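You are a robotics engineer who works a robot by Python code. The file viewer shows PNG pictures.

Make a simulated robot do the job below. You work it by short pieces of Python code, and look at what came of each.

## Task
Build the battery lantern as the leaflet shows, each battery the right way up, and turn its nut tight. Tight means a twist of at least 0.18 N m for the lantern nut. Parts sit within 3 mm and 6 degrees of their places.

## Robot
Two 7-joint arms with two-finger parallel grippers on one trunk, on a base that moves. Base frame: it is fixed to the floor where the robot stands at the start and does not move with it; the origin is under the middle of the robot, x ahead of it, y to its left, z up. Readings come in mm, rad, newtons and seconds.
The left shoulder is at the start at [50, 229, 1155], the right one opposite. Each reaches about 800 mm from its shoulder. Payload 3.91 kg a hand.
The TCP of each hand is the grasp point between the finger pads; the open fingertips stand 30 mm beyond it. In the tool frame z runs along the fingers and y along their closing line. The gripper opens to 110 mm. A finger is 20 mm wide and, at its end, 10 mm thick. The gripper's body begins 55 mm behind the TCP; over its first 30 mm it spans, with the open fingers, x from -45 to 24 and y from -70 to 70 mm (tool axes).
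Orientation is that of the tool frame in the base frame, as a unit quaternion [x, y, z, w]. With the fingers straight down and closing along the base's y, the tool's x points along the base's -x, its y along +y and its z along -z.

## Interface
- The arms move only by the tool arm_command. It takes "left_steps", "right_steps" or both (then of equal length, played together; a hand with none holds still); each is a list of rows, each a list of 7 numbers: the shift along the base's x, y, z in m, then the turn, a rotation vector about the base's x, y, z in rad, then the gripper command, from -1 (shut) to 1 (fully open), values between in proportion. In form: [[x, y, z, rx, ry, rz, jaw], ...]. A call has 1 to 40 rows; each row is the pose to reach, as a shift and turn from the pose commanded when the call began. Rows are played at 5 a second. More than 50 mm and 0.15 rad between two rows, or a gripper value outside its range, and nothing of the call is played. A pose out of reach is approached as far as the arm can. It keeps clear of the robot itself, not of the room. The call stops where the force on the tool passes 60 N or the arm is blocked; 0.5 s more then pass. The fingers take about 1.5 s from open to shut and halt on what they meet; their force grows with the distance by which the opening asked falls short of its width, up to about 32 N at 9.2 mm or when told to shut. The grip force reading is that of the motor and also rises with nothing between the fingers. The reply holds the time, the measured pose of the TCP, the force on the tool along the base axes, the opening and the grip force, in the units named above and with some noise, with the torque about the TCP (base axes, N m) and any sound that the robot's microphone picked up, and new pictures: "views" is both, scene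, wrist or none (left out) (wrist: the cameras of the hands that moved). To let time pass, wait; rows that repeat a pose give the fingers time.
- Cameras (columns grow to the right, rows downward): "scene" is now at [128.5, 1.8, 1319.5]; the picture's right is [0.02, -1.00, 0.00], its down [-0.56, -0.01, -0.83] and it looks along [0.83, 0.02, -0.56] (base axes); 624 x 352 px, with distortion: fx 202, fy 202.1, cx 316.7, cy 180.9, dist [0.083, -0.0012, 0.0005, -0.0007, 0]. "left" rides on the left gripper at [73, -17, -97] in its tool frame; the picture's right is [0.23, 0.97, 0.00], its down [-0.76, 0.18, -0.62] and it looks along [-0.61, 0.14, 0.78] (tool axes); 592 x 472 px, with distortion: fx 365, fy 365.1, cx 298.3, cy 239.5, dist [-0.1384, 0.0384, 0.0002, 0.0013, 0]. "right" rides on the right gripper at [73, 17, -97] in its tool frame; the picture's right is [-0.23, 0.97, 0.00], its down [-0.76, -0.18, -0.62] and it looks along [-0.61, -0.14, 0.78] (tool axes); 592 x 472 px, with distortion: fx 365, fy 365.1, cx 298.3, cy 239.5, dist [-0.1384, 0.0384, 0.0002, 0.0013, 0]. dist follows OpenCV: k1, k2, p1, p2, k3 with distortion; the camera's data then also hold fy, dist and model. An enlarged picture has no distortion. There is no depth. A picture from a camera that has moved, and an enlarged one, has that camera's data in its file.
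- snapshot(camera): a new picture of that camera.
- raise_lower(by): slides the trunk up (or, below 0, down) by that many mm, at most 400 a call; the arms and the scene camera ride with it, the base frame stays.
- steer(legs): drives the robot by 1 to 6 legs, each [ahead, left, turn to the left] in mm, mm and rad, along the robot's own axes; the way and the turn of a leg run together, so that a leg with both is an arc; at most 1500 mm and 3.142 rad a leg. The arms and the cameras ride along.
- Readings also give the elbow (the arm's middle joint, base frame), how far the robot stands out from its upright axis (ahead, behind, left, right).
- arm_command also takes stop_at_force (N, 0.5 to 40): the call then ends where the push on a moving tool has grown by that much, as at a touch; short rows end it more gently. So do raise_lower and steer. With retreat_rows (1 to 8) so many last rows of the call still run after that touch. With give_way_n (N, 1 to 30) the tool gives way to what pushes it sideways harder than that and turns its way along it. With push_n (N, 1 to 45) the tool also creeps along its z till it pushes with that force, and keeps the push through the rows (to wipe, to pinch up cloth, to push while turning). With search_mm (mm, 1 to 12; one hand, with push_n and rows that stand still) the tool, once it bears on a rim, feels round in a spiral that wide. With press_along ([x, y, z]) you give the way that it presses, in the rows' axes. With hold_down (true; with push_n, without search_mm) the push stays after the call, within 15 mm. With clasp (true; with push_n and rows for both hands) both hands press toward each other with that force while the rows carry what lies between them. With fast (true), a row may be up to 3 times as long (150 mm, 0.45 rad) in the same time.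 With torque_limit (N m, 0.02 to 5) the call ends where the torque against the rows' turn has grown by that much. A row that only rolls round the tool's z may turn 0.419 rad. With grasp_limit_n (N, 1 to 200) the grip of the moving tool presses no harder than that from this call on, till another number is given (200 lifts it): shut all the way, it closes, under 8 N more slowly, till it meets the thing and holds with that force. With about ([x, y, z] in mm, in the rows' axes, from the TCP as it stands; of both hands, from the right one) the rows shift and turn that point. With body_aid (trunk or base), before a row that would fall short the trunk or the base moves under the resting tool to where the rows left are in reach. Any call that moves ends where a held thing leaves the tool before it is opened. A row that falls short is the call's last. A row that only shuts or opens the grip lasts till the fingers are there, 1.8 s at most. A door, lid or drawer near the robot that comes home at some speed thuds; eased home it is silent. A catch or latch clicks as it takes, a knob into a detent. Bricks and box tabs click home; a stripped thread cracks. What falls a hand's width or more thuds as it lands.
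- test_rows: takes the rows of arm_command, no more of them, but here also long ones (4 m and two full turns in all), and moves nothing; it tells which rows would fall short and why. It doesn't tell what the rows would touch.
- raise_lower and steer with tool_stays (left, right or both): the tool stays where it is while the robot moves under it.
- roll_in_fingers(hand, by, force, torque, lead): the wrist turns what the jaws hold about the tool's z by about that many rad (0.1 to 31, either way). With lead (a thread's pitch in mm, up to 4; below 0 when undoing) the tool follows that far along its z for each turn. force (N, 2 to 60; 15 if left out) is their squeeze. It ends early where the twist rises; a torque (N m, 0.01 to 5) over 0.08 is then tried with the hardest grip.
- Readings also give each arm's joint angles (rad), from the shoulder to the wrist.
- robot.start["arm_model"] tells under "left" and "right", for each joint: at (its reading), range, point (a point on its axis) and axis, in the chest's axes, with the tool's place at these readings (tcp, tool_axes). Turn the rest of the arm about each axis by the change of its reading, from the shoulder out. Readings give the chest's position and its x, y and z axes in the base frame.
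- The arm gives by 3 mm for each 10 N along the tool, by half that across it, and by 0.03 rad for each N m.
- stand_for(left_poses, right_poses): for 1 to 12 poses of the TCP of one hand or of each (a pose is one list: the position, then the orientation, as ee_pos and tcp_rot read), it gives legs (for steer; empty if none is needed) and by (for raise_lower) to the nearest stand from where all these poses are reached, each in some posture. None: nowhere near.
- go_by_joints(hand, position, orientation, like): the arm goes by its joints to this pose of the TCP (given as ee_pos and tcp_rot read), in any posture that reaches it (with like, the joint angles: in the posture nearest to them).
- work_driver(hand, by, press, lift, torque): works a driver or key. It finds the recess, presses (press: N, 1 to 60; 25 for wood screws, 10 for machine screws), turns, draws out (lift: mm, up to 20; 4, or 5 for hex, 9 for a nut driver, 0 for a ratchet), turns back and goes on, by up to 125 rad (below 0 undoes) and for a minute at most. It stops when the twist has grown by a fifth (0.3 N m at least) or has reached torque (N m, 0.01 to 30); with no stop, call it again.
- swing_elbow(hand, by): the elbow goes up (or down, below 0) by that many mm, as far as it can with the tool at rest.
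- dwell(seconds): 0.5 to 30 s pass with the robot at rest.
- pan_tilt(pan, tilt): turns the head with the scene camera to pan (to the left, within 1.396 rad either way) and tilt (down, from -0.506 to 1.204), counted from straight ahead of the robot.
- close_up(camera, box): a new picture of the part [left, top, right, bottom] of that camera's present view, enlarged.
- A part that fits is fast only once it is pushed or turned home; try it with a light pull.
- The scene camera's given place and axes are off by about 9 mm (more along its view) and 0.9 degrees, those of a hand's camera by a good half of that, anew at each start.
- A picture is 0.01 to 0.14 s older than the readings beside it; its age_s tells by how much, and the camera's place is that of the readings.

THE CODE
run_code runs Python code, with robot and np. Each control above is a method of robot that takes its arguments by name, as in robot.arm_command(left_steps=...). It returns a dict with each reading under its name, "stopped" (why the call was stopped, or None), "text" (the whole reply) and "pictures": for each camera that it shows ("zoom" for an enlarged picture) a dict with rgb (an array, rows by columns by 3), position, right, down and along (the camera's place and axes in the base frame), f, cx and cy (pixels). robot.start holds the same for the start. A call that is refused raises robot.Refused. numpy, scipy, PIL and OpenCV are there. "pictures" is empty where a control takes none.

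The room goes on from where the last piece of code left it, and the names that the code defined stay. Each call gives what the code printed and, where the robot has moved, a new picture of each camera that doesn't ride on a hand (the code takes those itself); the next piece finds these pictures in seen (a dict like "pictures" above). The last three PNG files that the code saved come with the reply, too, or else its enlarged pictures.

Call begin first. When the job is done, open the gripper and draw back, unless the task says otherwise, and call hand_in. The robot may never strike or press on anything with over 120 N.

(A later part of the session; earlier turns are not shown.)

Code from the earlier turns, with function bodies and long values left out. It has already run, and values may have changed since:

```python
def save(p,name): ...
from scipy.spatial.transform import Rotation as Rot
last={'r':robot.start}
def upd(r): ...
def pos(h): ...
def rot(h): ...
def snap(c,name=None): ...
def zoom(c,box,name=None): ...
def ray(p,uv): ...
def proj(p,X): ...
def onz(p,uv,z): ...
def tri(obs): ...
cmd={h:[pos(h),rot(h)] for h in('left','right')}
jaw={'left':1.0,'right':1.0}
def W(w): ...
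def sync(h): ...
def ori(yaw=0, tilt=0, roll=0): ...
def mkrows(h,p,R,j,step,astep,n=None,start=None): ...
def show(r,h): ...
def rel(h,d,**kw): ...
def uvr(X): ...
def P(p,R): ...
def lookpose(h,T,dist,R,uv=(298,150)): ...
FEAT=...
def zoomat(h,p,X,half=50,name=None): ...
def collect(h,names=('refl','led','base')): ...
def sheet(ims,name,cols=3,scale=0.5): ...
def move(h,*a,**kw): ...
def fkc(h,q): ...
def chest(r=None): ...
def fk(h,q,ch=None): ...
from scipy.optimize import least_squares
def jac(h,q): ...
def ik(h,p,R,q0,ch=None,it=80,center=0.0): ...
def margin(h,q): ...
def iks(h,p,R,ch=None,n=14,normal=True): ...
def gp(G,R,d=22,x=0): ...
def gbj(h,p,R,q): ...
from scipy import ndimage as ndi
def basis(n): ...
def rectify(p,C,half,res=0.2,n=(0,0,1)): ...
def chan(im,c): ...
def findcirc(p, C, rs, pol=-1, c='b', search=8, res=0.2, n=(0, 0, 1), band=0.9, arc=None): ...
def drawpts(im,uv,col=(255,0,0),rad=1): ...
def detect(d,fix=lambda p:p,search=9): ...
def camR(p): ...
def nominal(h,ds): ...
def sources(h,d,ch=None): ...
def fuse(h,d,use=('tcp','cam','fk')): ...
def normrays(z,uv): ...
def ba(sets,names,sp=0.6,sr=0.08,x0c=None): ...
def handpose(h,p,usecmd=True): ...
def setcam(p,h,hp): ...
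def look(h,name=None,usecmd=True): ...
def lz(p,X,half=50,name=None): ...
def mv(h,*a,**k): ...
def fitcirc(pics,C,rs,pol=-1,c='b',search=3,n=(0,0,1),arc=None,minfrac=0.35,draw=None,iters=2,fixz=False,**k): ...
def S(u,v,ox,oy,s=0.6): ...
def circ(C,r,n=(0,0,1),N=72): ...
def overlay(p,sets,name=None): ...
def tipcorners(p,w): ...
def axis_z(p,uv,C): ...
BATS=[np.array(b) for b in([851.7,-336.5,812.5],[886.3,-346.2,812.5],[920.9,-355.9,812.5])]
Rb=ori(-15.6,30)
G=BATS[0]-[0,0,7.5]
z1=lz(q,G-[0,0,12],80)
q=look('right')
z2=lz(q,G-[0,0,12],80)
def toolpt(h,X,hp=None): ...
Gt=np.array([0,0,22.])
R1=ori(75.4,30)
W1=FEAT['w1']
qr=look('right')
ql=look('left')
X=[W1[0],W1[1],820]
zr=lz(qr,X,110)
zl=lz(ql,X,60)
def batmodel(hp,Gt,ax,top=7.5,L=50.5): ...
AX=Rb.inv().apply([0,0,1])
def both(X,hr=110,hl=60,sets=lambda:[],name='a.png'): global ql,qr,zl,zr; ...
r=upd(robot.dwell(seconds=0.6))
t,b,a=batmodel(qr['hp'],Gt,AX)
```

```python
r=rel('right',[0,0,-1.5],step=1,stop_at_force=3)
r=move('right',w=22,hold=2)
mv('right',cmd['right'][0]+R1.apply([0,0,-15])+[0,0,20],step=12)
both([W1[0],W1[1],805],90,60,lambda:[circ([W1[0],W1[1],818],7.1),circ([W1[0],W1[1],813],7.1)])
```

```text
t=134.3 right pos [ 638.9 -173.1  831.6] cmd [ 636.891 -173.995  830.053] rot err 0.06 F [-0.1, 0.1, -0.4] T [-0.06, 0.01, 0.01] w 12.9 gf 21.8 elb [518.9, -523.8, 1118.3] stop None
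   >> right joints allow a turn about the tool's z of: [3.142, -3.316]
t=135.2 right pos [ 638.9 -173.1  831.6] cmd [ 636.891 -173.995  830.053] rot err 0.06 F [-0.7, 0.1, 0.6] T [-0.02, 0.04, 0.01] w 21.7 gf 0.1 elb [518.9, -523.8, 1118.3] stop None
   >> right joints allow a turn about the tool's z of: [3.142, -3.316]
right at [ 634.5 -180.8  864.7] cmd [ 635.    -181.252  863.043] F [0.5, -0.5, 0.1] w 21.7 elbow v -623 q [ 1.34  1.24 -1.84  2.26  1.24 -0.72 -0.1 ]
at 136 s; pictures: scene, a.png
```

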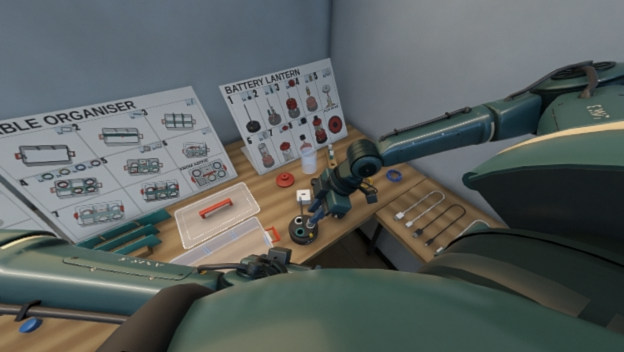

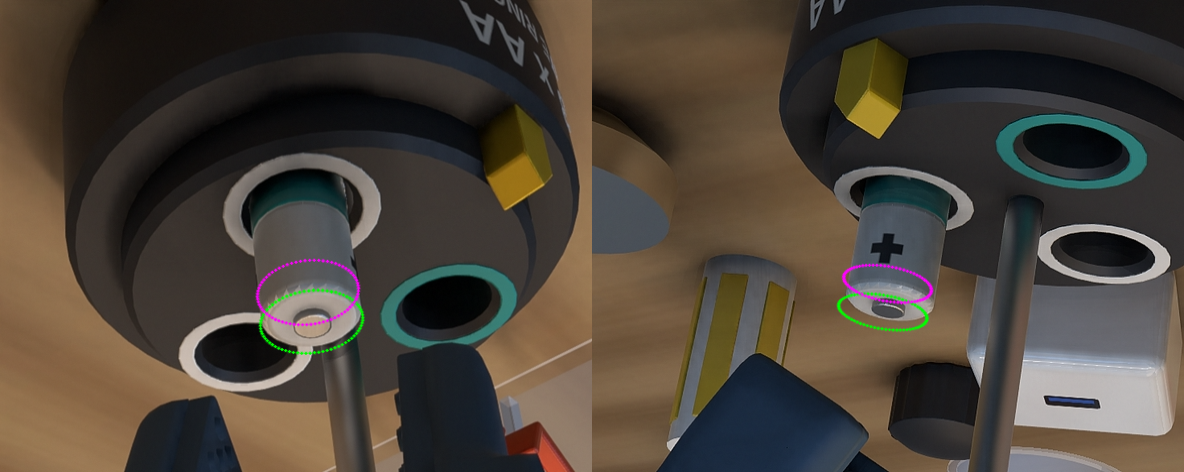

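```python
mv('right',gp([680,-240,900],R1),R1,w=34)
G=BATS[1]-[0,0,7.5]
mv('right',gp(G+[0,0,75],Rb),Rb)
mv('right',gp(G+[0,0,20],Rb),Rb)
r=mv('right',gp(G,Rb),Rb,step=10,stop_at_force=8)
q=look('right'); z1=lz(q,G-[0,0,12],80)
sheet([overlay(z,[circ(BATS[1]-[0,0,1.5],7.1),circ(BATS[1],2.7),circ(BATS[1]-[0,0,36],7.1)]) for z in(z1,)],'a.png',1,1)
```

```text
right at [ 677.1 -249.3  919.3] cmd [ 677.227 -250.645  919.053] F [0.6, 1.1, 0.6] w 34.0 elbow v -638 q [ 1.45  1.42 -1.73  2.15  1.66 -0.87 -0.53]
right at [ 876.2 -343.2  900.2] cmd [ 875.705 -343.242  900.553] F [-0.5, 0.4, -0.4] w 34.0 elbow v -594 q [ 1.45  1.04 -1.72  1.61  1.   -1.08  1.19]
right at [ 875.9 -343.   845.1] cmd [ 875.705 -343.242  845.553] F [-0.9, -0.3, 1.1] w 34.0 elbow v -590 q [ 1.34  1.   -1.74  1.54  0.92 -0.97  1.24]
right at [ 876.  -343.9  826. ] cmd [ 875.705 -343.242  825.553] F [-0.7, 0.5, -1.2] w 34.0 elbow v -583 q [ 1.32  0.97 -1.77  1.5   0.9  -0.92  1.27]
at 143 s; pictures: scene, a.png
```

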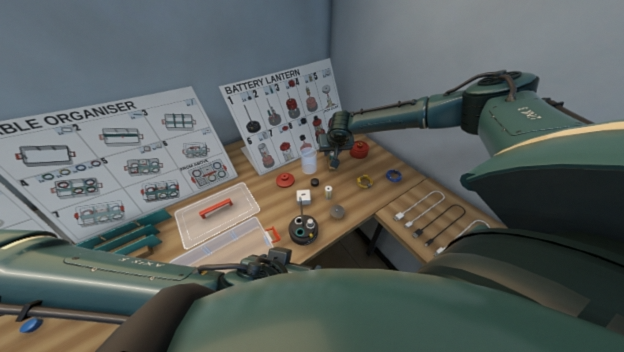

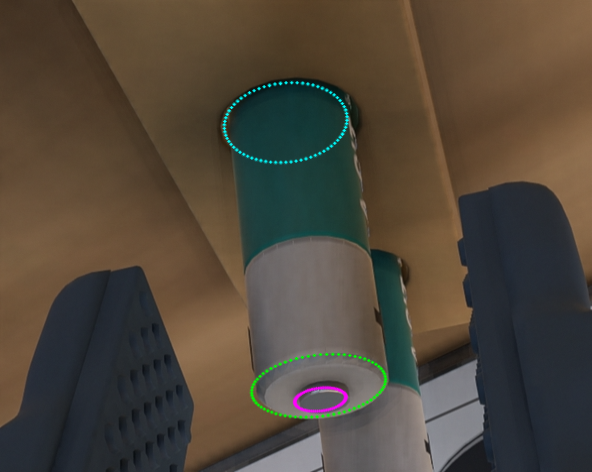

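```python
r=move('right',w=0,hold=1,quiet=True); print(r['right_grip_width'],r['right_gripper_force'])
r=rel('right',[0,0,30],step=10,stop_at_force=8,quiet=True)
mv('right',cmd['right'][0]+[0,0,75])
def testpath(h,wps):
    rows=[];st=cmd[h]
    for p,R in wps:
        rows+=mkrows(h,p,R,jaw[h],90,0.3,start=tuple(st)); st=[np.array(p,float),R]
    print(len(rows),robot.test_rows(**{h+'_steps':rows})['text'])
def simpath(h,wps):
    q=np.array(last['r'][h+'_joint angles']); st=cmd[h]
    for p,R in wps:
        for s in np.linspace(0,1,8)[1:]:
            q,e=ik(h,st[0]+(np.array(p)-st[0])*s,Rot.from_rotvec((R*st[1].inv()).as_rotvec()*s)*st[1],q,it=25,center=0.02)
        pts=fk(h,q)[2]; print('  q',q.round(2),'e %.1f'%e,'m %.2f'%margin(h,q).min(),'elb',pts[3].round(0),'wrist',pts[5].round(0)); st=[np.array(p,float),R]
W2=FEAT['w2']; R2=ori(190,30)
wps=[(gp([770,-260,920],ori(70,30)),ori(70,30)),(gp([745,-190,920],ori(140,30)),ori(140,30)),(gp([720,-135,900],R2),R2),(gp([W2[0],W2[1],856],R2),R2),(gp([W2[0],W2[1],811],R2),R2)]
testpath('right',wps); simpath('right',wps)
```

```text
13.0 22.4
right at [ 875.3 -343.6  931.7] cmd [ 875.705 -343.242  930.553] F [-0.5, 0.3, -0.7] w 13.0 elbow v -598 q [ 1.48  1.06 -1.68  1.63  1.03 -1.13  1.16]
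15 right hand would fall short: row 12, 13, 14, 15 (row 12: joint 6, 7 at its end (1 is at the shoulder); short by 6.0 mm and 1.466 rad; another posture of the arm reaches the last pose; with body_aid the robot looks for a place from which the rows are in reach)
  q [ 1.41  1.27 -1.58  1.83  1.77 -0.97 -0.61] e 0.0 m 0.68 elb [ 498. -540. 1150.] wrist [ 734. -360. 1104.]
  q [ 1.39  0.83 -1.49  1.44  1.98 -1.56 -1.71] e 0.0 m 0.45 elb [ 596. -450. 1129.] wrist [ 826. -258. 1104.]
  q [ 1.42  0.48 -1.61  1.3   1.85 -1.8  -2.32] e 0.0 m 0.21 elb [ 642. -352. 1126.] wrist [ 824. -117. 1084.]
  q [ 1.36  0.57 -1.67  1.53  1.82 -1.66 -2.2 ] e 0.0 m 0.35 elb [ 631. -378. 1109.] wrist [ 769. -120. 1040.]
  q [ 1.28  0.54 -1.7   1.46  1.76 -1.59 -2.25] e 0.0 m 0.41 elb [ 629. -369. 1087.] wrist [ 769. -120.  995.]
at 148 s; pictures: scene
```

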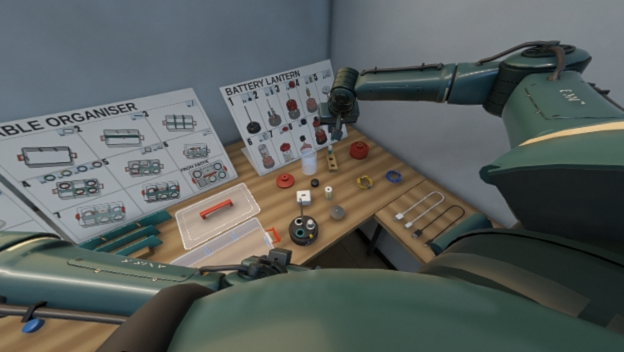

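```python
mv('right',*wps[0]); mv('right',*wps[1])
testpath('right',wps[2:])
```

```text
right at [ 765.6 -271.   939.8] cmd [ 766.238 -270.337  939.053] F [0.1, -0.4, 0.4] w 13.0 elbow v -628 q [ 1.46  1.28 -1.64  1.83  1.8  -0.96 -0.62]
right at [ 753.  -197.6  938.4] cmd [ 753.426 -197.071  939.053] F [-0.4, -0.4, -0.2] w 13.0 elbow v -560 q [ 1.5   0.84 -1.64  1.45  2.06 -1.51 -1.73]
5 every row is in reach
at 153 s; pictures: scene
```

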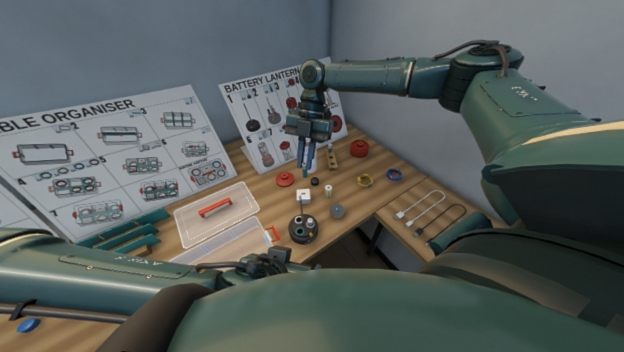

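```python
mv('left',[590,0,900],ori(-65,30),w=70)
mv('right',*wps[2]); mv('right',*wps[3],step=15,stop_at_force=8)
def bsets(Wl,h='right'):
    t,b,a=batmodel((qr if h=='right' else ql)['hp'],Gt,AX); print('bat',t,b,a)
    return [circ(t-1.3*a,7.1,a),circ(b,7.1,a),circ(Wl,11.5)]
both([W2[0],W2[1],820],110,60,lambda:bsets(W2))
```

```text
left at [589.6   0.6 898.1] cmd [590.   0. 900.] F [-0.9, 0.6, 0.8] w 70.1 elbow v 234 q [ 1.8   0.44 -2.19  2.22  1.03 -0.6   0.74]
right at [ 733.3 -133.7  918.6] cmd [ 730.833 -133.09   919.053] F [-0.1, -0.1, -0.2] w 13.0 elbow v -469 q [ 1.49  0.49 -1.69  1.31  1.92 -1.77 -2.33]
right at [ 676.  -136.3  875.8] cmd [ 675.378 -136.221  875.053] F [-0.3, 0.6, 0.2] w 13.0 elbow v -495 q [ 1.4   0.57 -1.72  1.54  1.87 -1.63 -2.2 ]
bat [ 664.601 -138.435  863.856] [ 664.525 -138.432  813.356] [ 0.002 -0.     1.   ]
bat [ 664.601 -138.435  863.856] [ 664.525 -138.432  813.356] [ 0.002 -0.     1.   ]
at 160 s; pictures: scene, a.png
```

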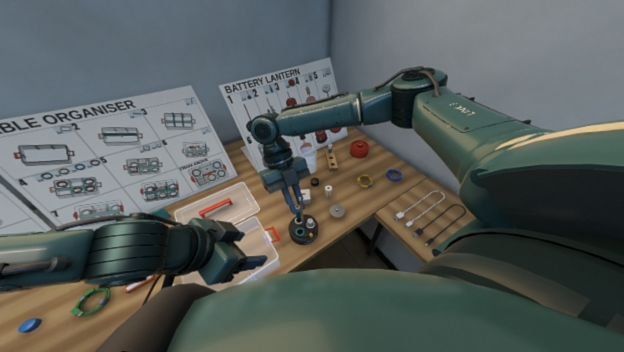

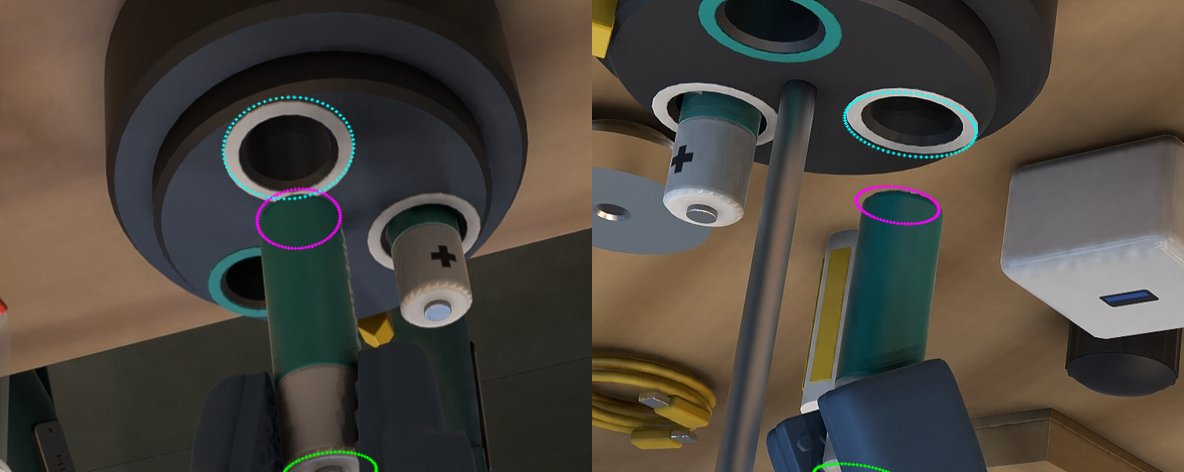

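```python
r=move('right',gp([W2[0],W2[1],833],R2),R2,step=4,stop_at_force=4)
if not r['stopped']: r=move('right',gp([W2[0],W2[1],811],R2),R2,step=3,stop_at_force=4)
if not r['stopped'] or pos('right')[2]<833:
    r=move('right',w=22,hold=2,quiet=True)
    mv('right',cmd['right'][0]+R2.apply([0,0,-15])+[0,0,20],step=12)
both([W2[0],W2[1],805],90,60,lambda:[circ([W2[0],W2[1],816.5],7.1)])
```

```text
t=162.2 right pos [ 675.9 -136.   858.3] cmd [ 675.9 -136.   858.3] rot err 0.0 F [-0.6, -0.2, -0.8] T [0.0, 0.01, 0.02] w 13.0 gf 21.8 elb [633.5, -374.4, 1103.8] stop stopped in row 6 (right hand): the force on the tool changed by as much as was asked; the commanded pose now lies on the row's line, as far along as the tool got
   >> right joints allow a turn about the tool's z of: [5.411, -0.698] | stopped in row 6 (right hand): the force on the tool changed by as much as was asked; the commanded pose now lies on the row's line, as far along as the tool got
at 162 s; pictures: scene, a.png
```

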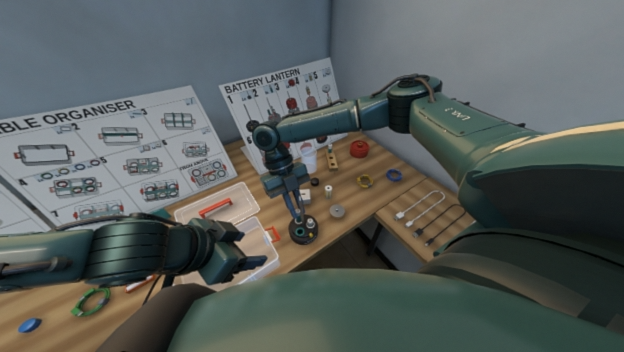

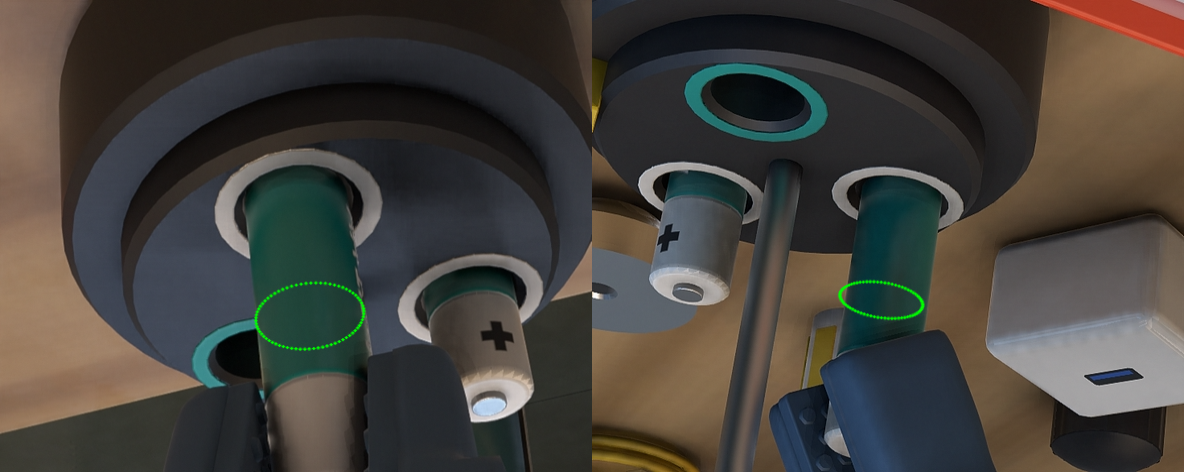

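```python
def siledges(p,A,Bp,r,band=1.6,N=24,img=None):
    o=p['position']; A=np.array(A,float);Bp=np.array(Bp,float); a=(Bp-A)/np.linalg.norm(Bp-A)
    im=p['rgb'].astype(np.float32); out=[]
    for side in(-1,1):
        prof=[];Xs=[]
        ss=np.arange(-band,band+1e-6,0.04)
        for t in np.linspace(0,1,N):
            C=A+(Bp-A)*t; v=C-o; v-=a*(v@a); D=np.linalg.norm(v); v/=D; w=np.cross(a,v)*side
            X=C+np.outer(r*D/np.sqrt(D*D-r*r)+ss,w); uv=proj(p,X)
            c=np.stack([ndi.map_coordinates(im[...,k],[uv[:,1],uv[:,0]],order=1,mode='nearest') for k in range(3)],1)
            prof.append(np.linalg.norm(ndi.gaussian_filter1d(c,3,axis=0,order=1,mode='nearest'),axis=1)); Xs.append(uv)
        prof=np.array(prof); prof=prof/(prof.max(1,keepdims=True)+0.3); n=len(ss); best=(-1,)
        for i0 in range(n):
            idx=np.rint(i0+np.outer(np.arange(n)-i0,np.linspace(0,1,N))).astype(int)
            sc=prof[np.arange(N)[None,:],idx].sum(1); j=sc.argmax()
            if sc[j]>best[0]: best=(sc[j],idx[j])
        for k,i in enumerate(best[1]):
            lo=max(0,i-4); j=lo+prof[k,lo:i+5].argmax()
            if prof[k,j]>0.35 and 0<j<n-1: out.append(Xs[k][j])
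    return np.array(out)
def fitcyl(items,A,Bp,r,band=1.6,fixr=False,draw=None):
    # items: (pic,t0,t1) fractions of A->B usable in each picture
    A=np.array(A,float);Bp=np.array(Bp,float); e1,e2,a=basis(Bp-A); obs=[]
    for p,t0,t1 in items:
        uv=siledges(p,A+(Bp-A)*t0,A+(Bp-A)*t1,r,band); obs.append((p['position'],np.array([ray(p,u)[1] for u in uv])))
        if draw is not None: draw.append(drawpts(p['rgb'].copy(),uv,(255,0,0),2))
    def ends(x): return A+x[0]*e1+x[1]*e2,Bp+x[2]*e1+x[3]*e2
    def res(x):
        a_,b_=ends(x); d=(b_-a_)/np.linalg.norm(b_-a_); out=[]
        for o,D in obs:
            n=np.cross(D,d); n/=np.linalg.norm(n,axis=1,keepdims=True); out.append(np.abs(n@(a_-o))-x[4])
        out.append(x[:4]*0.01); out.append([(x[4]-r)*(10 if fixr else 0.01)]); return np.concatenate(out)
    f=least_squares(res,[0,0,0,0,r],loss='soft_l1',f_scale=0.1); a_,b_=ends(f.x)
    d=(b_-a_)/np.linalg.norm(b_-a_); print('  cyl',a_.round(2),b_.round(2),'r %.2f rms %.2f'%(f.x[4],np.sqrt(np.mean(f.fun**2))),'dir',d.round(4))
    return a_,b_,f.x[4]
dr=[]
cA,cB,cr=fitcyl([(zr,0.2,0.85),(zl,0.25,0.85)],[W2[0],W2[1],797.8],[W2[0],W2[1],825],7.1,draw=dr)
for z in(zr,zl):
    f=findcirc(z,W2,[11.5],-1,'g',search=2); print('ring',f['C'],f['r'],f['frac'])
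sheet(dr,'a.png',2,1)
```

```text
cyl [ 665.38 -138.03  797.8 ] [ 665.7  -138.03  825.  ] r 6.92 rms 0.09 dir [ 0.012 -0.     1.   ]
ring [ 663.24  -138.34   797.795] 11.60794322109971 0.775
ring [ 663.98  -136.644  797.795] 11.491624681048817 0.775
at 162 s; pictures: a.png
```

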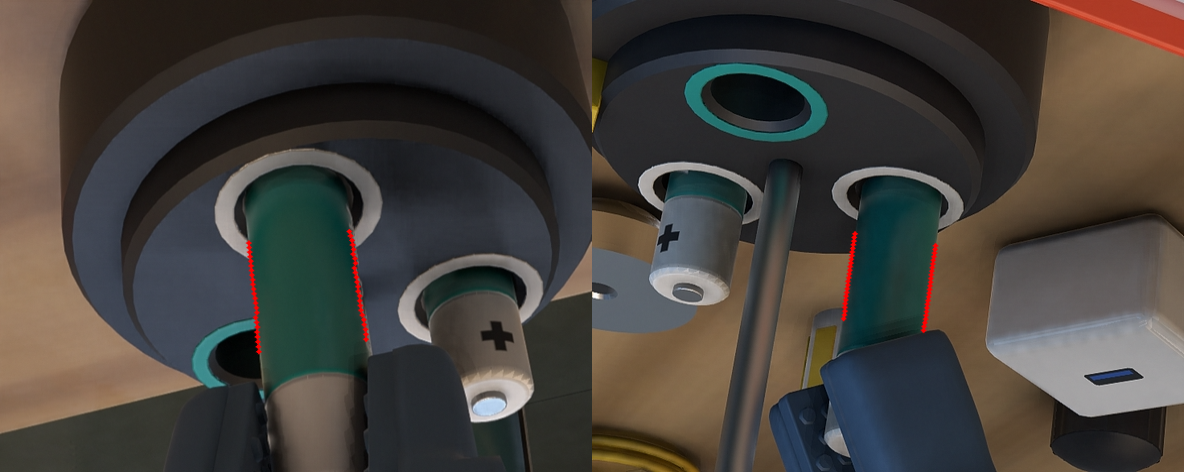

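```python
r=rel('right',[-0.8,-0.1,0.5],hold=1,quiet=True)
r=rel('right',[0,0,-28],step=3,stop_at_force=4)
both([W2[0],W2[1],805],90,60,lambda:bsets(W2))
```

```text
t=165.1 right pos [ 674.8 -136.6  831.2] cmd [ 675.1 -136.1  830.8] rot err 0.19 F [0.6, -0.5, 0.3] T [0.03, -0.03, -0.01] w 13.0 gf 21.6 elb [629.6, -369.9, 1093.5] stop None
   >> right joints allow a turn about the tool's z of: [5.411, -0.698]
bat [ 663.859 -138.351  818.584] [ 663.835 -138.34   768.084] [ 0. -0.  1.]
bat [ 663.859 -138.351  818.584] [ 663.835 -138.34   768.084] [ 0. -0.  1.]
at 165 s; pictures: scene, a.png
```

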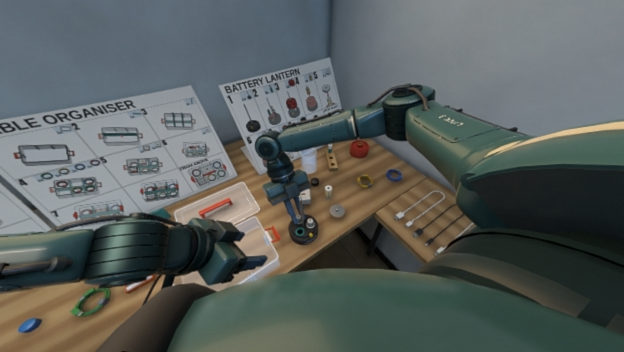

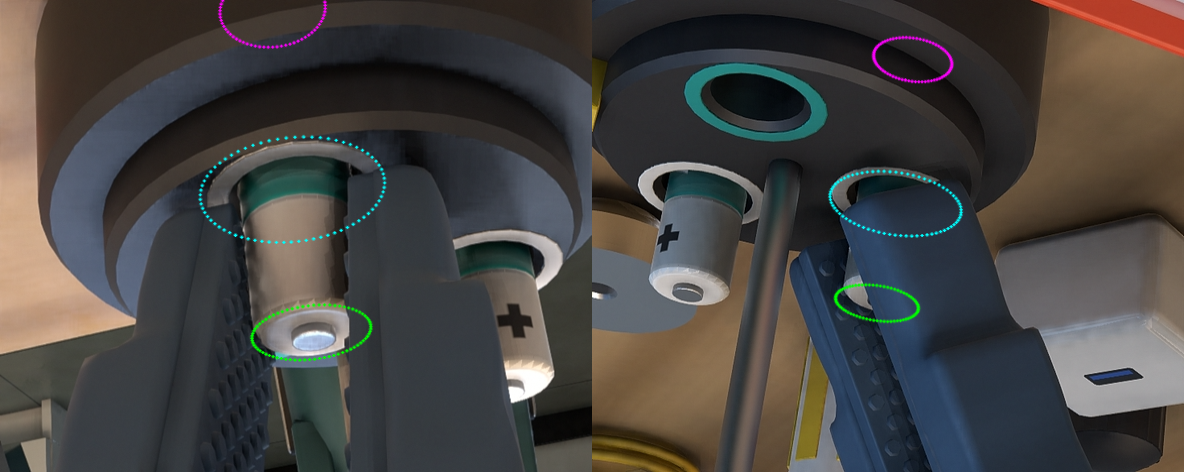

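```python
r=move('right',w=22,hold=2,quiet=True)
mv('right',cmd['right'][0]+R2.apply([0,0,-15])+[0,0,20],step=12)
both([W2[0],W2[1],805],90,60,lambda:[circ([W2[0],W2[1],816.5],7.1)])
mv('right',*wps[2],w=34); mv('right',*wps[1]); mv('right',*wps[0])
G=BATS[2]-[0,0,7.5]
mv('right',gp(G+[0,0,85],Rb),Rb)
mv('right',gp(G+[0,0,20],Rb),Rb)
r=mv('right',gp(G,Rb),Rb,step=10,stop_at_force=8)
q=look('right'); z1=lz(q,G-[0,0,12],80)
overlay(z1,[circ(BATS[2]-[0,0,1.5],7.1),circ(BATS[2],2.7),circ(BATS[2]-[0,0,36],7.1)],'b.png');
```

```text
right at [ 682.  -134.5  862.6] cmd [ 682.486 -134.798  863.79 ] F [-0.4, -0.3, -0.1] w 22.0 elbow v -488 q [ 1.37  0.55 -1.7   1.49  1.83 -1.64 -2.22]
right at [ 730.7 -133.5  920.2] cmd [ 730.833 -133.09   919.053] F [0.4, -0.2, 0.3] w 34.1 elbow v -471 q [ 1.48  0.49 -1.67  1.32  1.91 -1.77 -2.33]
right at [ 752.6 -196.1  939.5] cmd [ 753.426 -197.071  939.053] F [0.0, -0.1, -0.5] w 34.1 elbow v -556 q [ 1.49  0.84 -1.63  1.45  2.05 -1.52 -1.72]
right at [ 765.3 -270.3  937.6] cmd [ 766.238 -270.337  939.053] F [-1.2, 0.2, -0.9] w 34.1 elbow v -626 q [ 1.45  1.28 -1.62  1.84  1.79 -0.97 -0.61]
right at [ 911.2 -352.9  910.1] cmd [ 910.305 -352.942  910.553] F [0.0, 0.3, -0.7] w 34.1 elbow v -584 q [ 1.44  0.98 -1.68  1.44  1.06 -1.05  1.07]
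right at [ 908.3 -352.7  846.4] cmd [ 910.305 -352.942  845.553] F [-0.3, -0.1, 0.6] w 34.1 elbow v -576 q [ 1.31  0.92 -1.69  1.35  0.98 -0.92  1.12]
right at [ 909.  -353.6  825.5] cmd [ 910.305 -352.942  825.553] F [-0.8, 0.1, 0.3] w 34.1 elbow v -569 q [ 1.27  0.9  -1.69  1.31  0.96 -0.88  1.13]
at 179 s; pictures: scene, a.png, b.png
```

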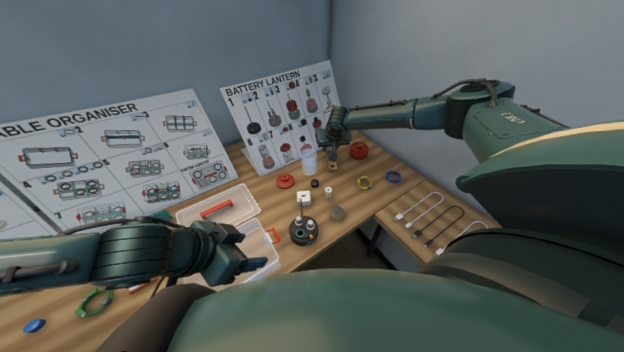

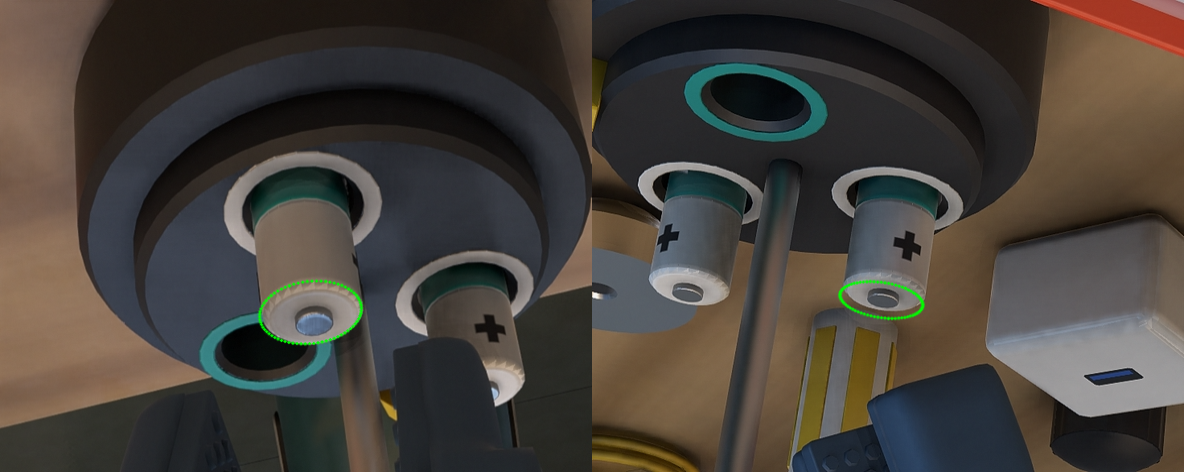

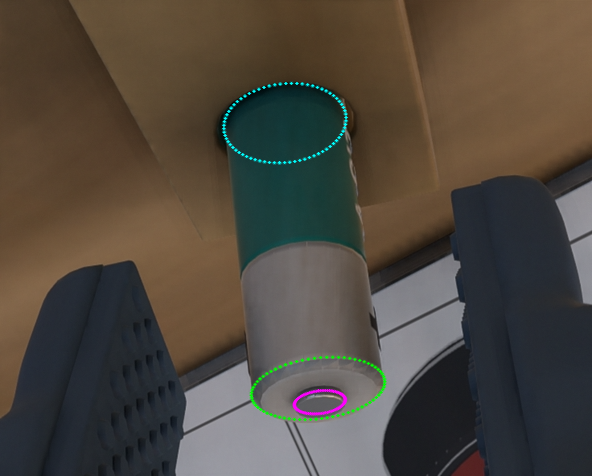

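```python
r=move('right',w=0,hold=1,quiet=True); print(r['right_grip_width'],r['right_gripper_force'])
r=rel('right',[0,0,30],step=10,stop_at_force=8,quiet=True)
mv('right',cmd['right'][0]+[0,0,75])
mv('right',gp([800,-280,1000],Rb),Rb)
mv('left',[600,130,1010],ori(-30,20))
def handR(D,ang):
    # orientation whose free battery end points along D; ang=0: camera on top, positive: turned about D
    D=np.array(D,float); D/=np.linalg.norm(D); U=np.array([0,0,1.])-D*D[2]; U/=np.linalg.norm(U)
    U=Rot.from_rotvec(D*np.radians(ang)).apply(U)
    z=0.8660254*D-0.5*U; x=0.5*D+0.8660254*U
    return Rot.from_matrix(np.stack([x,np.cross(z,x),z],1))
def follow(h,q,st,p,R,n=10):
    mm=9
    for s in np.linspace(0,1,n+1)[1:]:
        q,e=ik(h,st[0]+(np.array(p)-st[0])*s,Rot.from_rotvec((R*st[1].inv()).as_rotvec()*s)*st[1],q,it=22,center=0.02); mm=min(mm,margin(h,q).min())
    return q,e,mm
HC=np.array([680,10,990.]); D=np.array([-np.sin(.154),np.cos(.154),0])
for h,sg in(('right',1),('left',-1)):
    for ang in range(-180,180,30):
        R=handR(sg*D,ang); p=gp(HC-sg*D*17.75,R)
        q,e,mm=follow(h,np.array(last['r'][h+'_joint angles']),cmd[h],p,R)
        print(h,ang,'turn %.0f'%np.degrees((R*cmd[h][1].inv()).magnitude()),q.round(2),'e %.1f m %.2f'%(e,mm),'cam',(p+R.apply([73,0,-97])).round(0),'elb',fk(h,q)[2][3].round(0))
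```

```text
12.9 21.9
right at [ 910.5 -354.7  929.1] cmd [ 910.305 -352.942  930.553] F [-0.5, 0.4, -1.1] w 12.9 elbow v -587 q [ 1.44  0.99 -1.62  1.45  1.06 -1.09  1.04]
right at [ 790.3 -279.  1020.2] cmd [ 789.405 -277.042 1019.053] F [1.4, 0.5, -1.1] w 12.9 elbow v -605 q [ 1.59  1.11 -1.55  2.05  1.08 -1.48  1.38]
left at [ 599.2  131.1 1010.1] cmd [ 600.  130. 1010.] F [0.0, -0.1, -0.1] w 70.1 elbow v 329 q [ 2.18  0.8  -2.18  2.36  1.5  -0.94  0.86]
right -180 turn 135 [ 0.22  0.22 -0.33  1.5  -0.76  1.27  1.47] e 0.0 m 0.20 cam [693. -73. 867.] elb [ 439. -318.  884.]
right -150 turn 117 [ 0.14  0.45 -0.52  1.74 -0.54  0.81  1.79] e 0.0 m 0.21 cam [632. -83. 884.] elb [ 423. -384.  898.]
right -120 turn 102 [ 0.24  0.72 -0.79  1.98 -0.17  0.34  1.98] e 0.0 m 0.22 cam [588. -90. 929.] elb [ 448. -449.  944.]
right -90 turn 93 [ 0.48  0.9  -1.01  2.15  0.29 -0.02  2.14] e 0.0 m 0.25 cam [572. -92. 990.] elb [ 487. -481.  998.]
right -60 turn 90 [ 0.85  0.98 -1.25  2.21  0.84 -0.25  2.28] e 0.0 m 0.29 cam [ 588.  -90. 1051.] elb [ 529. -489. 1055.]
right -30 turn 95 [ 1.1   0.95 -1.36  2.12  1.56 -0.46  2.21] e 0.0 m 0.39 cam [ 632.  -83. 1096.] elb [ 558. -480. 1092.]
right 0 turn 107 [ 1.15  0.86 -1.31  1.93  2.   -0.76  2.29] e 0.0 m 0.51 cam [ 693.  -73. 1113.] elb [ 578. -459. 1092.]
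right 30 turn 123 [ 1.15  0.75 -1.3   1.68  2.31 -1.04  2.46] e 0.0 m 0.41 cam [ 754.  -64. 1096.] elb [ 596. -430. 1084.]
right 60 turn 142 [ 1.14  0.65 -1.34  1.45  2.57 -1.25  2.68] e 0.0 m 0.25 cam [ 798.  -57. 1051.] elb [ 607. -402. 1072.]
right 90 turn 163 [ 1.09  0.57 -1.39  1.28  2.82 -1.4   2.94] e 0.0 m 0.04 cam [814. -54. 990.] elb [ 609. -382. 1055.]
right 120 turn 176 [ 1.38  0.49 -2.09  1.22 -2.72 -1.49  2.92] e 0.0 m 0.00 cam [798. -57. 929.] elb [ 638. -356. 1112.]
right 150 turn 155 [ 1.52  0.33 -2.57  1.31 -2.13 -1.68  3.  ] e 11.7 m 0.00 cam [754. -64. 884.] elb [ 653. -311. 1146.]
left -180 turn 109 [ 1.07  0.65 -1.82  1.5   0.64  1.2   0.5 ] e 0.0 m 0.12 cam [667.  93. 867.] elb [ 472.  388. 1048.]
left -150 turn 123 [ 1.13  0.56 -1.81  1.3   0.42  1.37  0.23] e 0.0 m 0.10 cam [728. 103. 884.] elb [ 495.  368. 1057.]
left -120 turn 141 [ 1.21  0.53 -1.78  1.22  0.19  1.42 -0.07] e 0.0 m 0.08 cam [772. 110. 929.] elb [ 511.  361. 1075.]
left -90 turn 160 [ 1.29  0.56 -1.73  1.27 -0.06  1.35 -0.37] e 0.0 m 0.07 cam [788. 112. 990.] elb [ 513.  369. 1098.]
left -60 turn 180 [ 1.35  0.64 -1.67  1.45 -0.32  1.16 -0.62] e 0.0 m 0.05 cam [ 772.  110. 1051.] elb [ 501.  390. 1118.]
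left -30 turn 160 [ 1.53  0.73 -1.82  1.68  2.72 -0.85  2.19] e 0.0 m 0.15 cam [ 728.  103. 1096.] elb [ 487.  412. 1162.]
left 0 turn 141 [ 1.59  0.83 -1.85  1.92  2.43 -0.51  2.02] e 0.0 m 0.25 cam [ 667.   93. 1113.] elb [ 463.  432. 1174.]
left 30 turn 124 [ 1.72  0.86 -2.08  2.11  1.95 -0.07  2.03] e 0.0 m 0.22 cam [ 606.   84. 1096.] elb [ 453.  438. 1198.]
left 60 turn 110 [ 0.88  0.95 -1.29  2.2   0.73 -0.26  2.4 ] e 0.0 m 0.19 cam [ 562.   77. 1051.] elb [ 393.  445. 1055.]
left 90 turn 100 [ 0.46  0.85 -0.98  2.15  0.67 -0.06  1.74] e 0.0 m 0.17 cam [546.  74. 990.] elb [347. 419. 986.]
left 120 turn 96 [ 0.75  0.87 -1.43  1.97  0.97  0.5   1.02] e 0.0 m 0.15 cam [562.  77. 929.] elb [ 389.  428. 1021.]
left 150 turn 100 [ 1.    0.76 -1.76  1.74  0.85  0.93  0.74] e 0.0 m 0.13 cam [606.  84. 884.] elb [ 440.  412. 1044.]
at 186 s; pictures: scene
```

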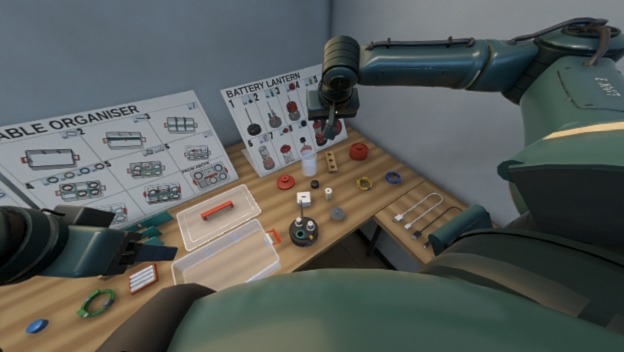

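```python
HC=np.array([690,10,1000.])
RR=handR(D,0); RL=handR(-D,0)
mv('left',[640,190,1020],ori(35,-15),w=34)
mv('left',gp(HC+D*(17.75+60),RL),RL)
mv('right',gp([740,-150,1010],ori(-50,-15)),ori(-50,-15))
mv('right',gp(HC-D*17.75,RR),RR)
def bsets2(h='right'):
    t,b,a=batmodel((qr if h=='right' else ql)['hp'],Gt,AX); print('bat',t,b,a)
    return [circ(t-1.3*a,7.0,a),circ(b,7.0,a)]
both(HC,90,90,bsets2)
r=upd(robot.pan_tilt(pan=0.0,tilt=0.75)); ps=r['pictures']['scene']; zoomat('scene',ps,HC,45,'b.png');
```

```text
left at [ 640.7  190.4 1018.3] cmd [ 640.  190. 1020.] F [-0.1, 0.1, 0.5] w 34.1 elbow v 312 q [ 2.08  0.73 -2.15  1.82  2.16 -1.33  1.32]
left at [ 675.7  106.8 1010.7] cmd [ 675.151  105.657 1011.   ] F [0.6, 0.5, 0.0] w 34.1 elbow v 365 q [ 1.64  0.98 -1.86  1.89  2.54 -0.67  1.89]
right at [ 742.5 -153.9 1031.9] cmd [ 743.66  -154.362 1031.25 ] F [-0.6, 0.1, -0.5] w 12.9 elbow v -546 q [ 1.6   0.8  -1.45  1.68  1.85 -1.62  1.93]
right at [ 695.7  -26.6 1012.4] cmd [ 695.645  -26.367 1011.   ] F [-0.2, -0.2, 0.5] w 12.9 elbow v -560 q [ 1.21  0.86 -1.31  1.91  2.04 -0.79  2.3 ]
bat [ 693.282  -14.673 1000.668] [ 685.485   35.221 1000.679] [ 0.154 -0.988 -0.   ]
bat [ 693.282  -14.673 1000.668] [ 685.485   35.221 1000.679] [ 0.154 -0.988 -0.   ]
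at 198 s; pictures: scene, a.png, b.png
```

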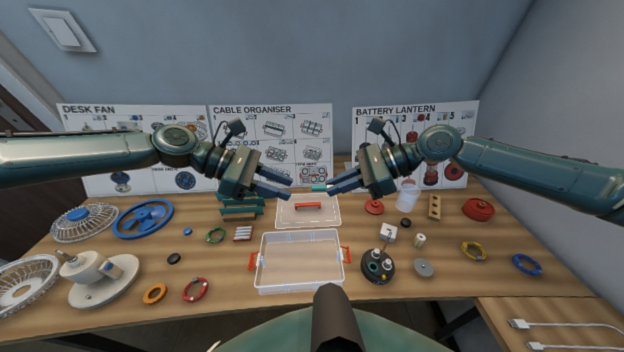

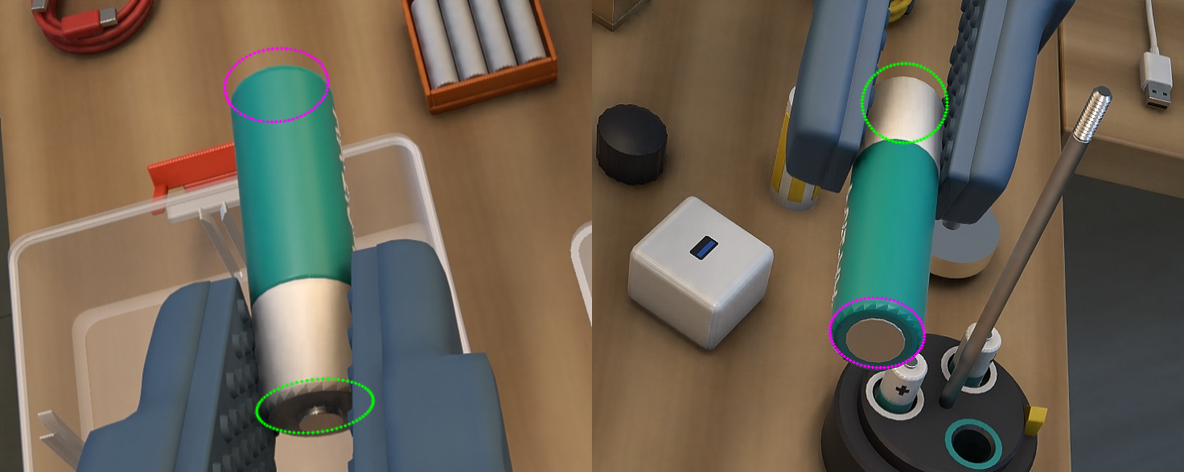

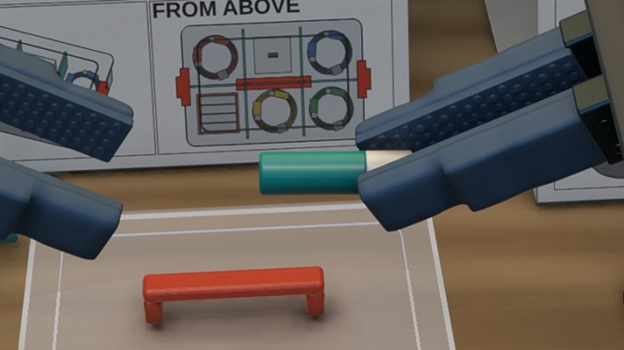

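```python
mv('left',gp(HC+D*18+[0,0,-0.3],RL),RL,step=12,stop_at_force=6)
both(HC,90,90,bsets2)
zoomat('scene',ps,HC,35,'b.png');
```

```text
left at [ 684.1   46.7 1009.1] cmd [ 684.316   46.614 1010.7  ] F [-0.1, -0.3, 0.4] w 34.1 elbow v 334 q [ 1.64  0.82 -1.84  1.9   2.45 -0.55  2.05]
bat [ 693.849  -15.031 1000.12 ] [ 686.079   34.867 1000.056] [ 0.154 -0.988  0.001]
bat [ 693.849  -15.031 1000.12 ] [ 686.079   34.867 1000.056] [ 0.154 -0.988  0.001]
at 201 s; pictures: scene, a.png, b.png
```

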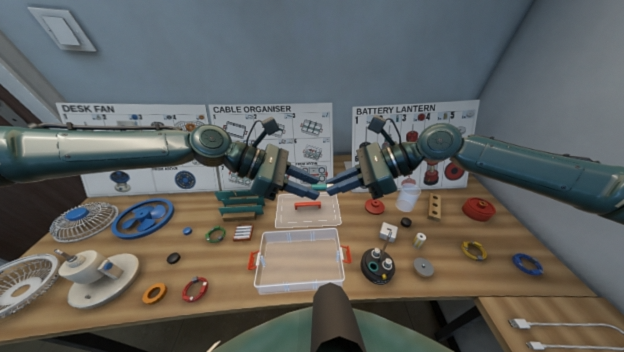

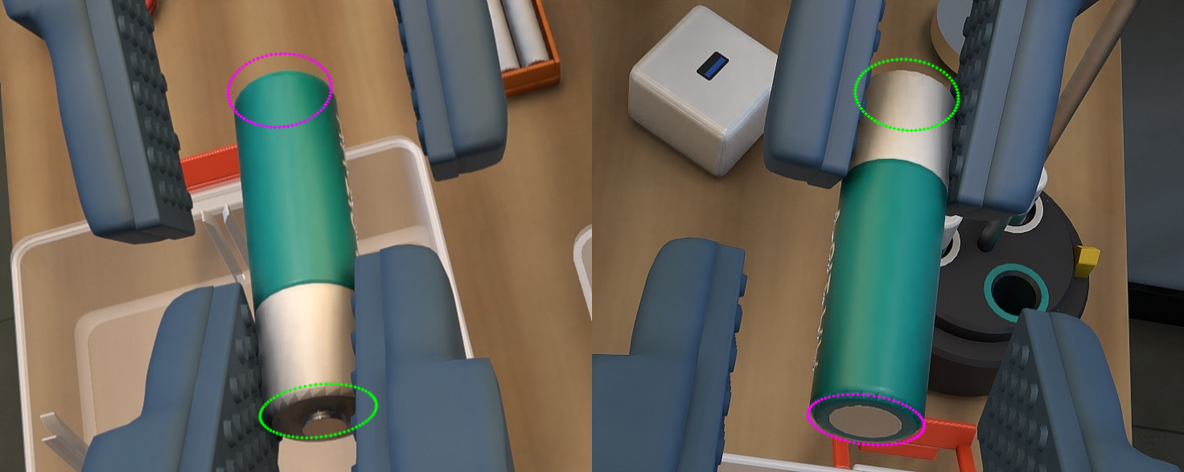

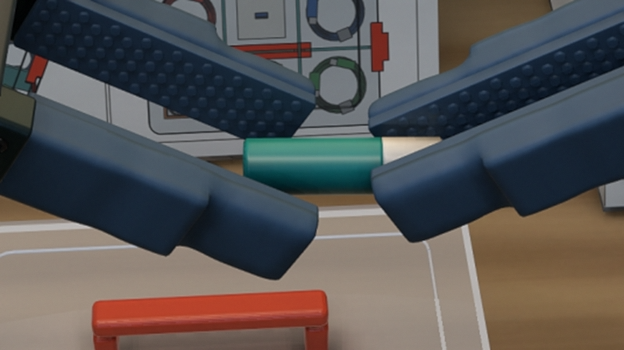

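```python
r=move('left',w=0,hold=1,grasp_limit_n=25); print(r['right_wrist_force'])
if 11<r['left_grip_width']<15 and r['left_gripper_force']>15:
    r=move('right',w=30,hold=2)
    mv('right',cmd['right'][0]-D*50,step=15)
both(HC,90,90)
zoomat('scene',ps,HC,35,'b.png');
```

```text
t=202.4 left pos [ 684.    46.7 1009.2] cmd [ 684.316   46.614 1010.7  ] rot err 0.19 F [-0.6, 0.1, 0.1] T [-0.01, -0.01, -0.01] w 12.6 gf 21.9 elb [465.0, 432.1, 1171.9] stop None
   >> left joints allow a turn about the tool's z of: [5.411, -1.222]
[1.0, 0.5, -0.1]
t=203.4 right pos [ 696.   -26.9 1012. ] cmd [ 695.645  -26.367 1011.   ] rot err 0.26 F [-0.3, -0.5, -0.2] T [0.03, -0.02, -0.02] w 29.7 gf 0.1 elb [585.2, -455.4, 1091.3] stop None
   >> right joints allow a turn about the tool's z of: [1.222, -5.411]
right at [ 702.5  -76.6 1010.1] cmd [ 703.315  -75.775 1011.   ] F [0.1, 0.3, -1.1] w 29.7 elbow v -584 q [ 1.17  0.98 -1.25  1.9   2.15 -0.87  2.17]
at 205 s; pictures: scene, a.png, b.png
```

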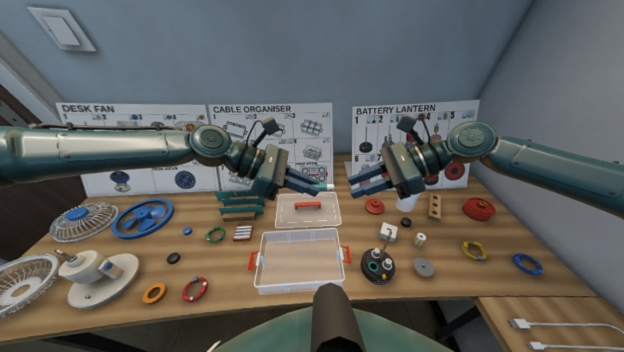

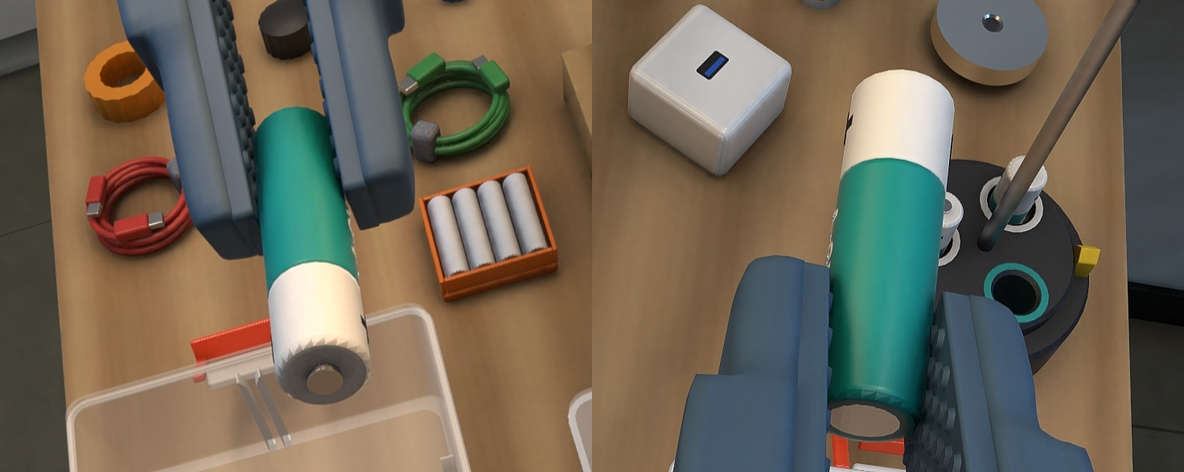

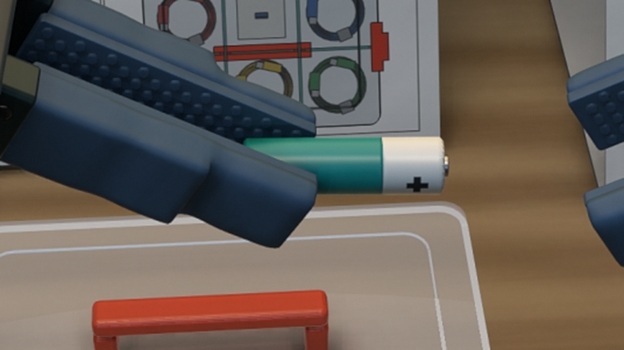

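```python
mv('right',[740,-230,1020],ori(-30,-15))
mv('right',[680,-300,960],ori(40,15),w=70)
mv('right',[610,-260,880],ori(70,30))
W3=FEAT['w3']; R3=ori(-44.6,30)
mv('left',[640,60,1010],ori(35,-15))
mv('left',gp([600,-70,930],R3),R3)
mv('left',gp([W3[0],W3[1],856],R3),R3,step=15,stop_at_force=8)
r=upd(robot.pan_tilt(pan=-0.55,tilt=0.85))
def bsets3():
    t,b,a=batmodel(ql['hp'],Gt,AX,top=6.3); print('bat',t,b,a)
    return [circ(t,7.0,a),circ(b+1.3*a,7.0,a),circ(W3,11.5)]
both([W3[0],W3[1],820],60,110,bsets3)
dr=[]
cA,cB,cr=fitcyl([(zr,0.1,0.9),(zl,0.1,0.9)],[W3[0],W3[1],814],[W3[0],W3[1],842],7.0,band=2,draw=dr); sheet(dr,'b.png',2,1)
```

```text
right at [ 740.  -230.7 1020. ] cmd [ 740. -230. 1020.] F [0.6, 0.3, -0.4] w 29.7 elbow v -575 q [ 1.5   0.93 -1.35  1.68  1.81 -1.78  1.47]
right at [ 678.3 -300.5  958.1] cmd [ 680. -300.  960.] F [0.7, 0.7, 0.7] w 69.8 elbow v -639 q [ 1.27  1.45 -1.33  2.24  1.44 -1.29  0.25]
right at [ 610.9 -259.   879.6] cmd [ 610. -260.  880.] F [0.2, 0.9, -0.8] w 69.8 elbow v -642 q [ 1.02  1.58 -1.52  2.36  1.36 -0.71 -0.32]
left at [ 640.5   61.3 1007.5] cmd [ 640.   60. 1010.] F [0.4, -0.3, -0.3] w 12.6 elbow v 233 q [ 1.92  0.45 -1.9   1.78  2.11 -1.31  1.64]
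left at [591.4 -63.4 949.3] cmd [592.168 -62.276 949.053] F [-0.5, 0.1, 0.0] w 12.6 elbow v 151 q [ 1.9   0.18 -2.01  2.21  1.05 -0.88  1.34]
left at [ 623.8 -120.4  873.6] cmd [ 622.398 -121.45   875.053] F [0.3, -0.3, 0.0] w 12.6 elbow v 89 q [ 1.7  -0.03 -2.07  1.9   0.94 -0.84  1.34]
bat [ 630.417 -128.391  861.693] [ 630.266 -128.306  811.193] [ 0.003 -0.002  1.   ]
bat [ 630.417 -128.391  861.693] [ 630.266 -128.306  811.193] [ 0.003 -0.002  1.   ]
  cyl [ 629.97 -127.98  814.  ] [ 630.14 -128.02  842.  ] r 7.04 rms 0.08 dir [ 0.006 -0.002  1.   ]
at 224 s; pictures: scene, a.png, b.png
```

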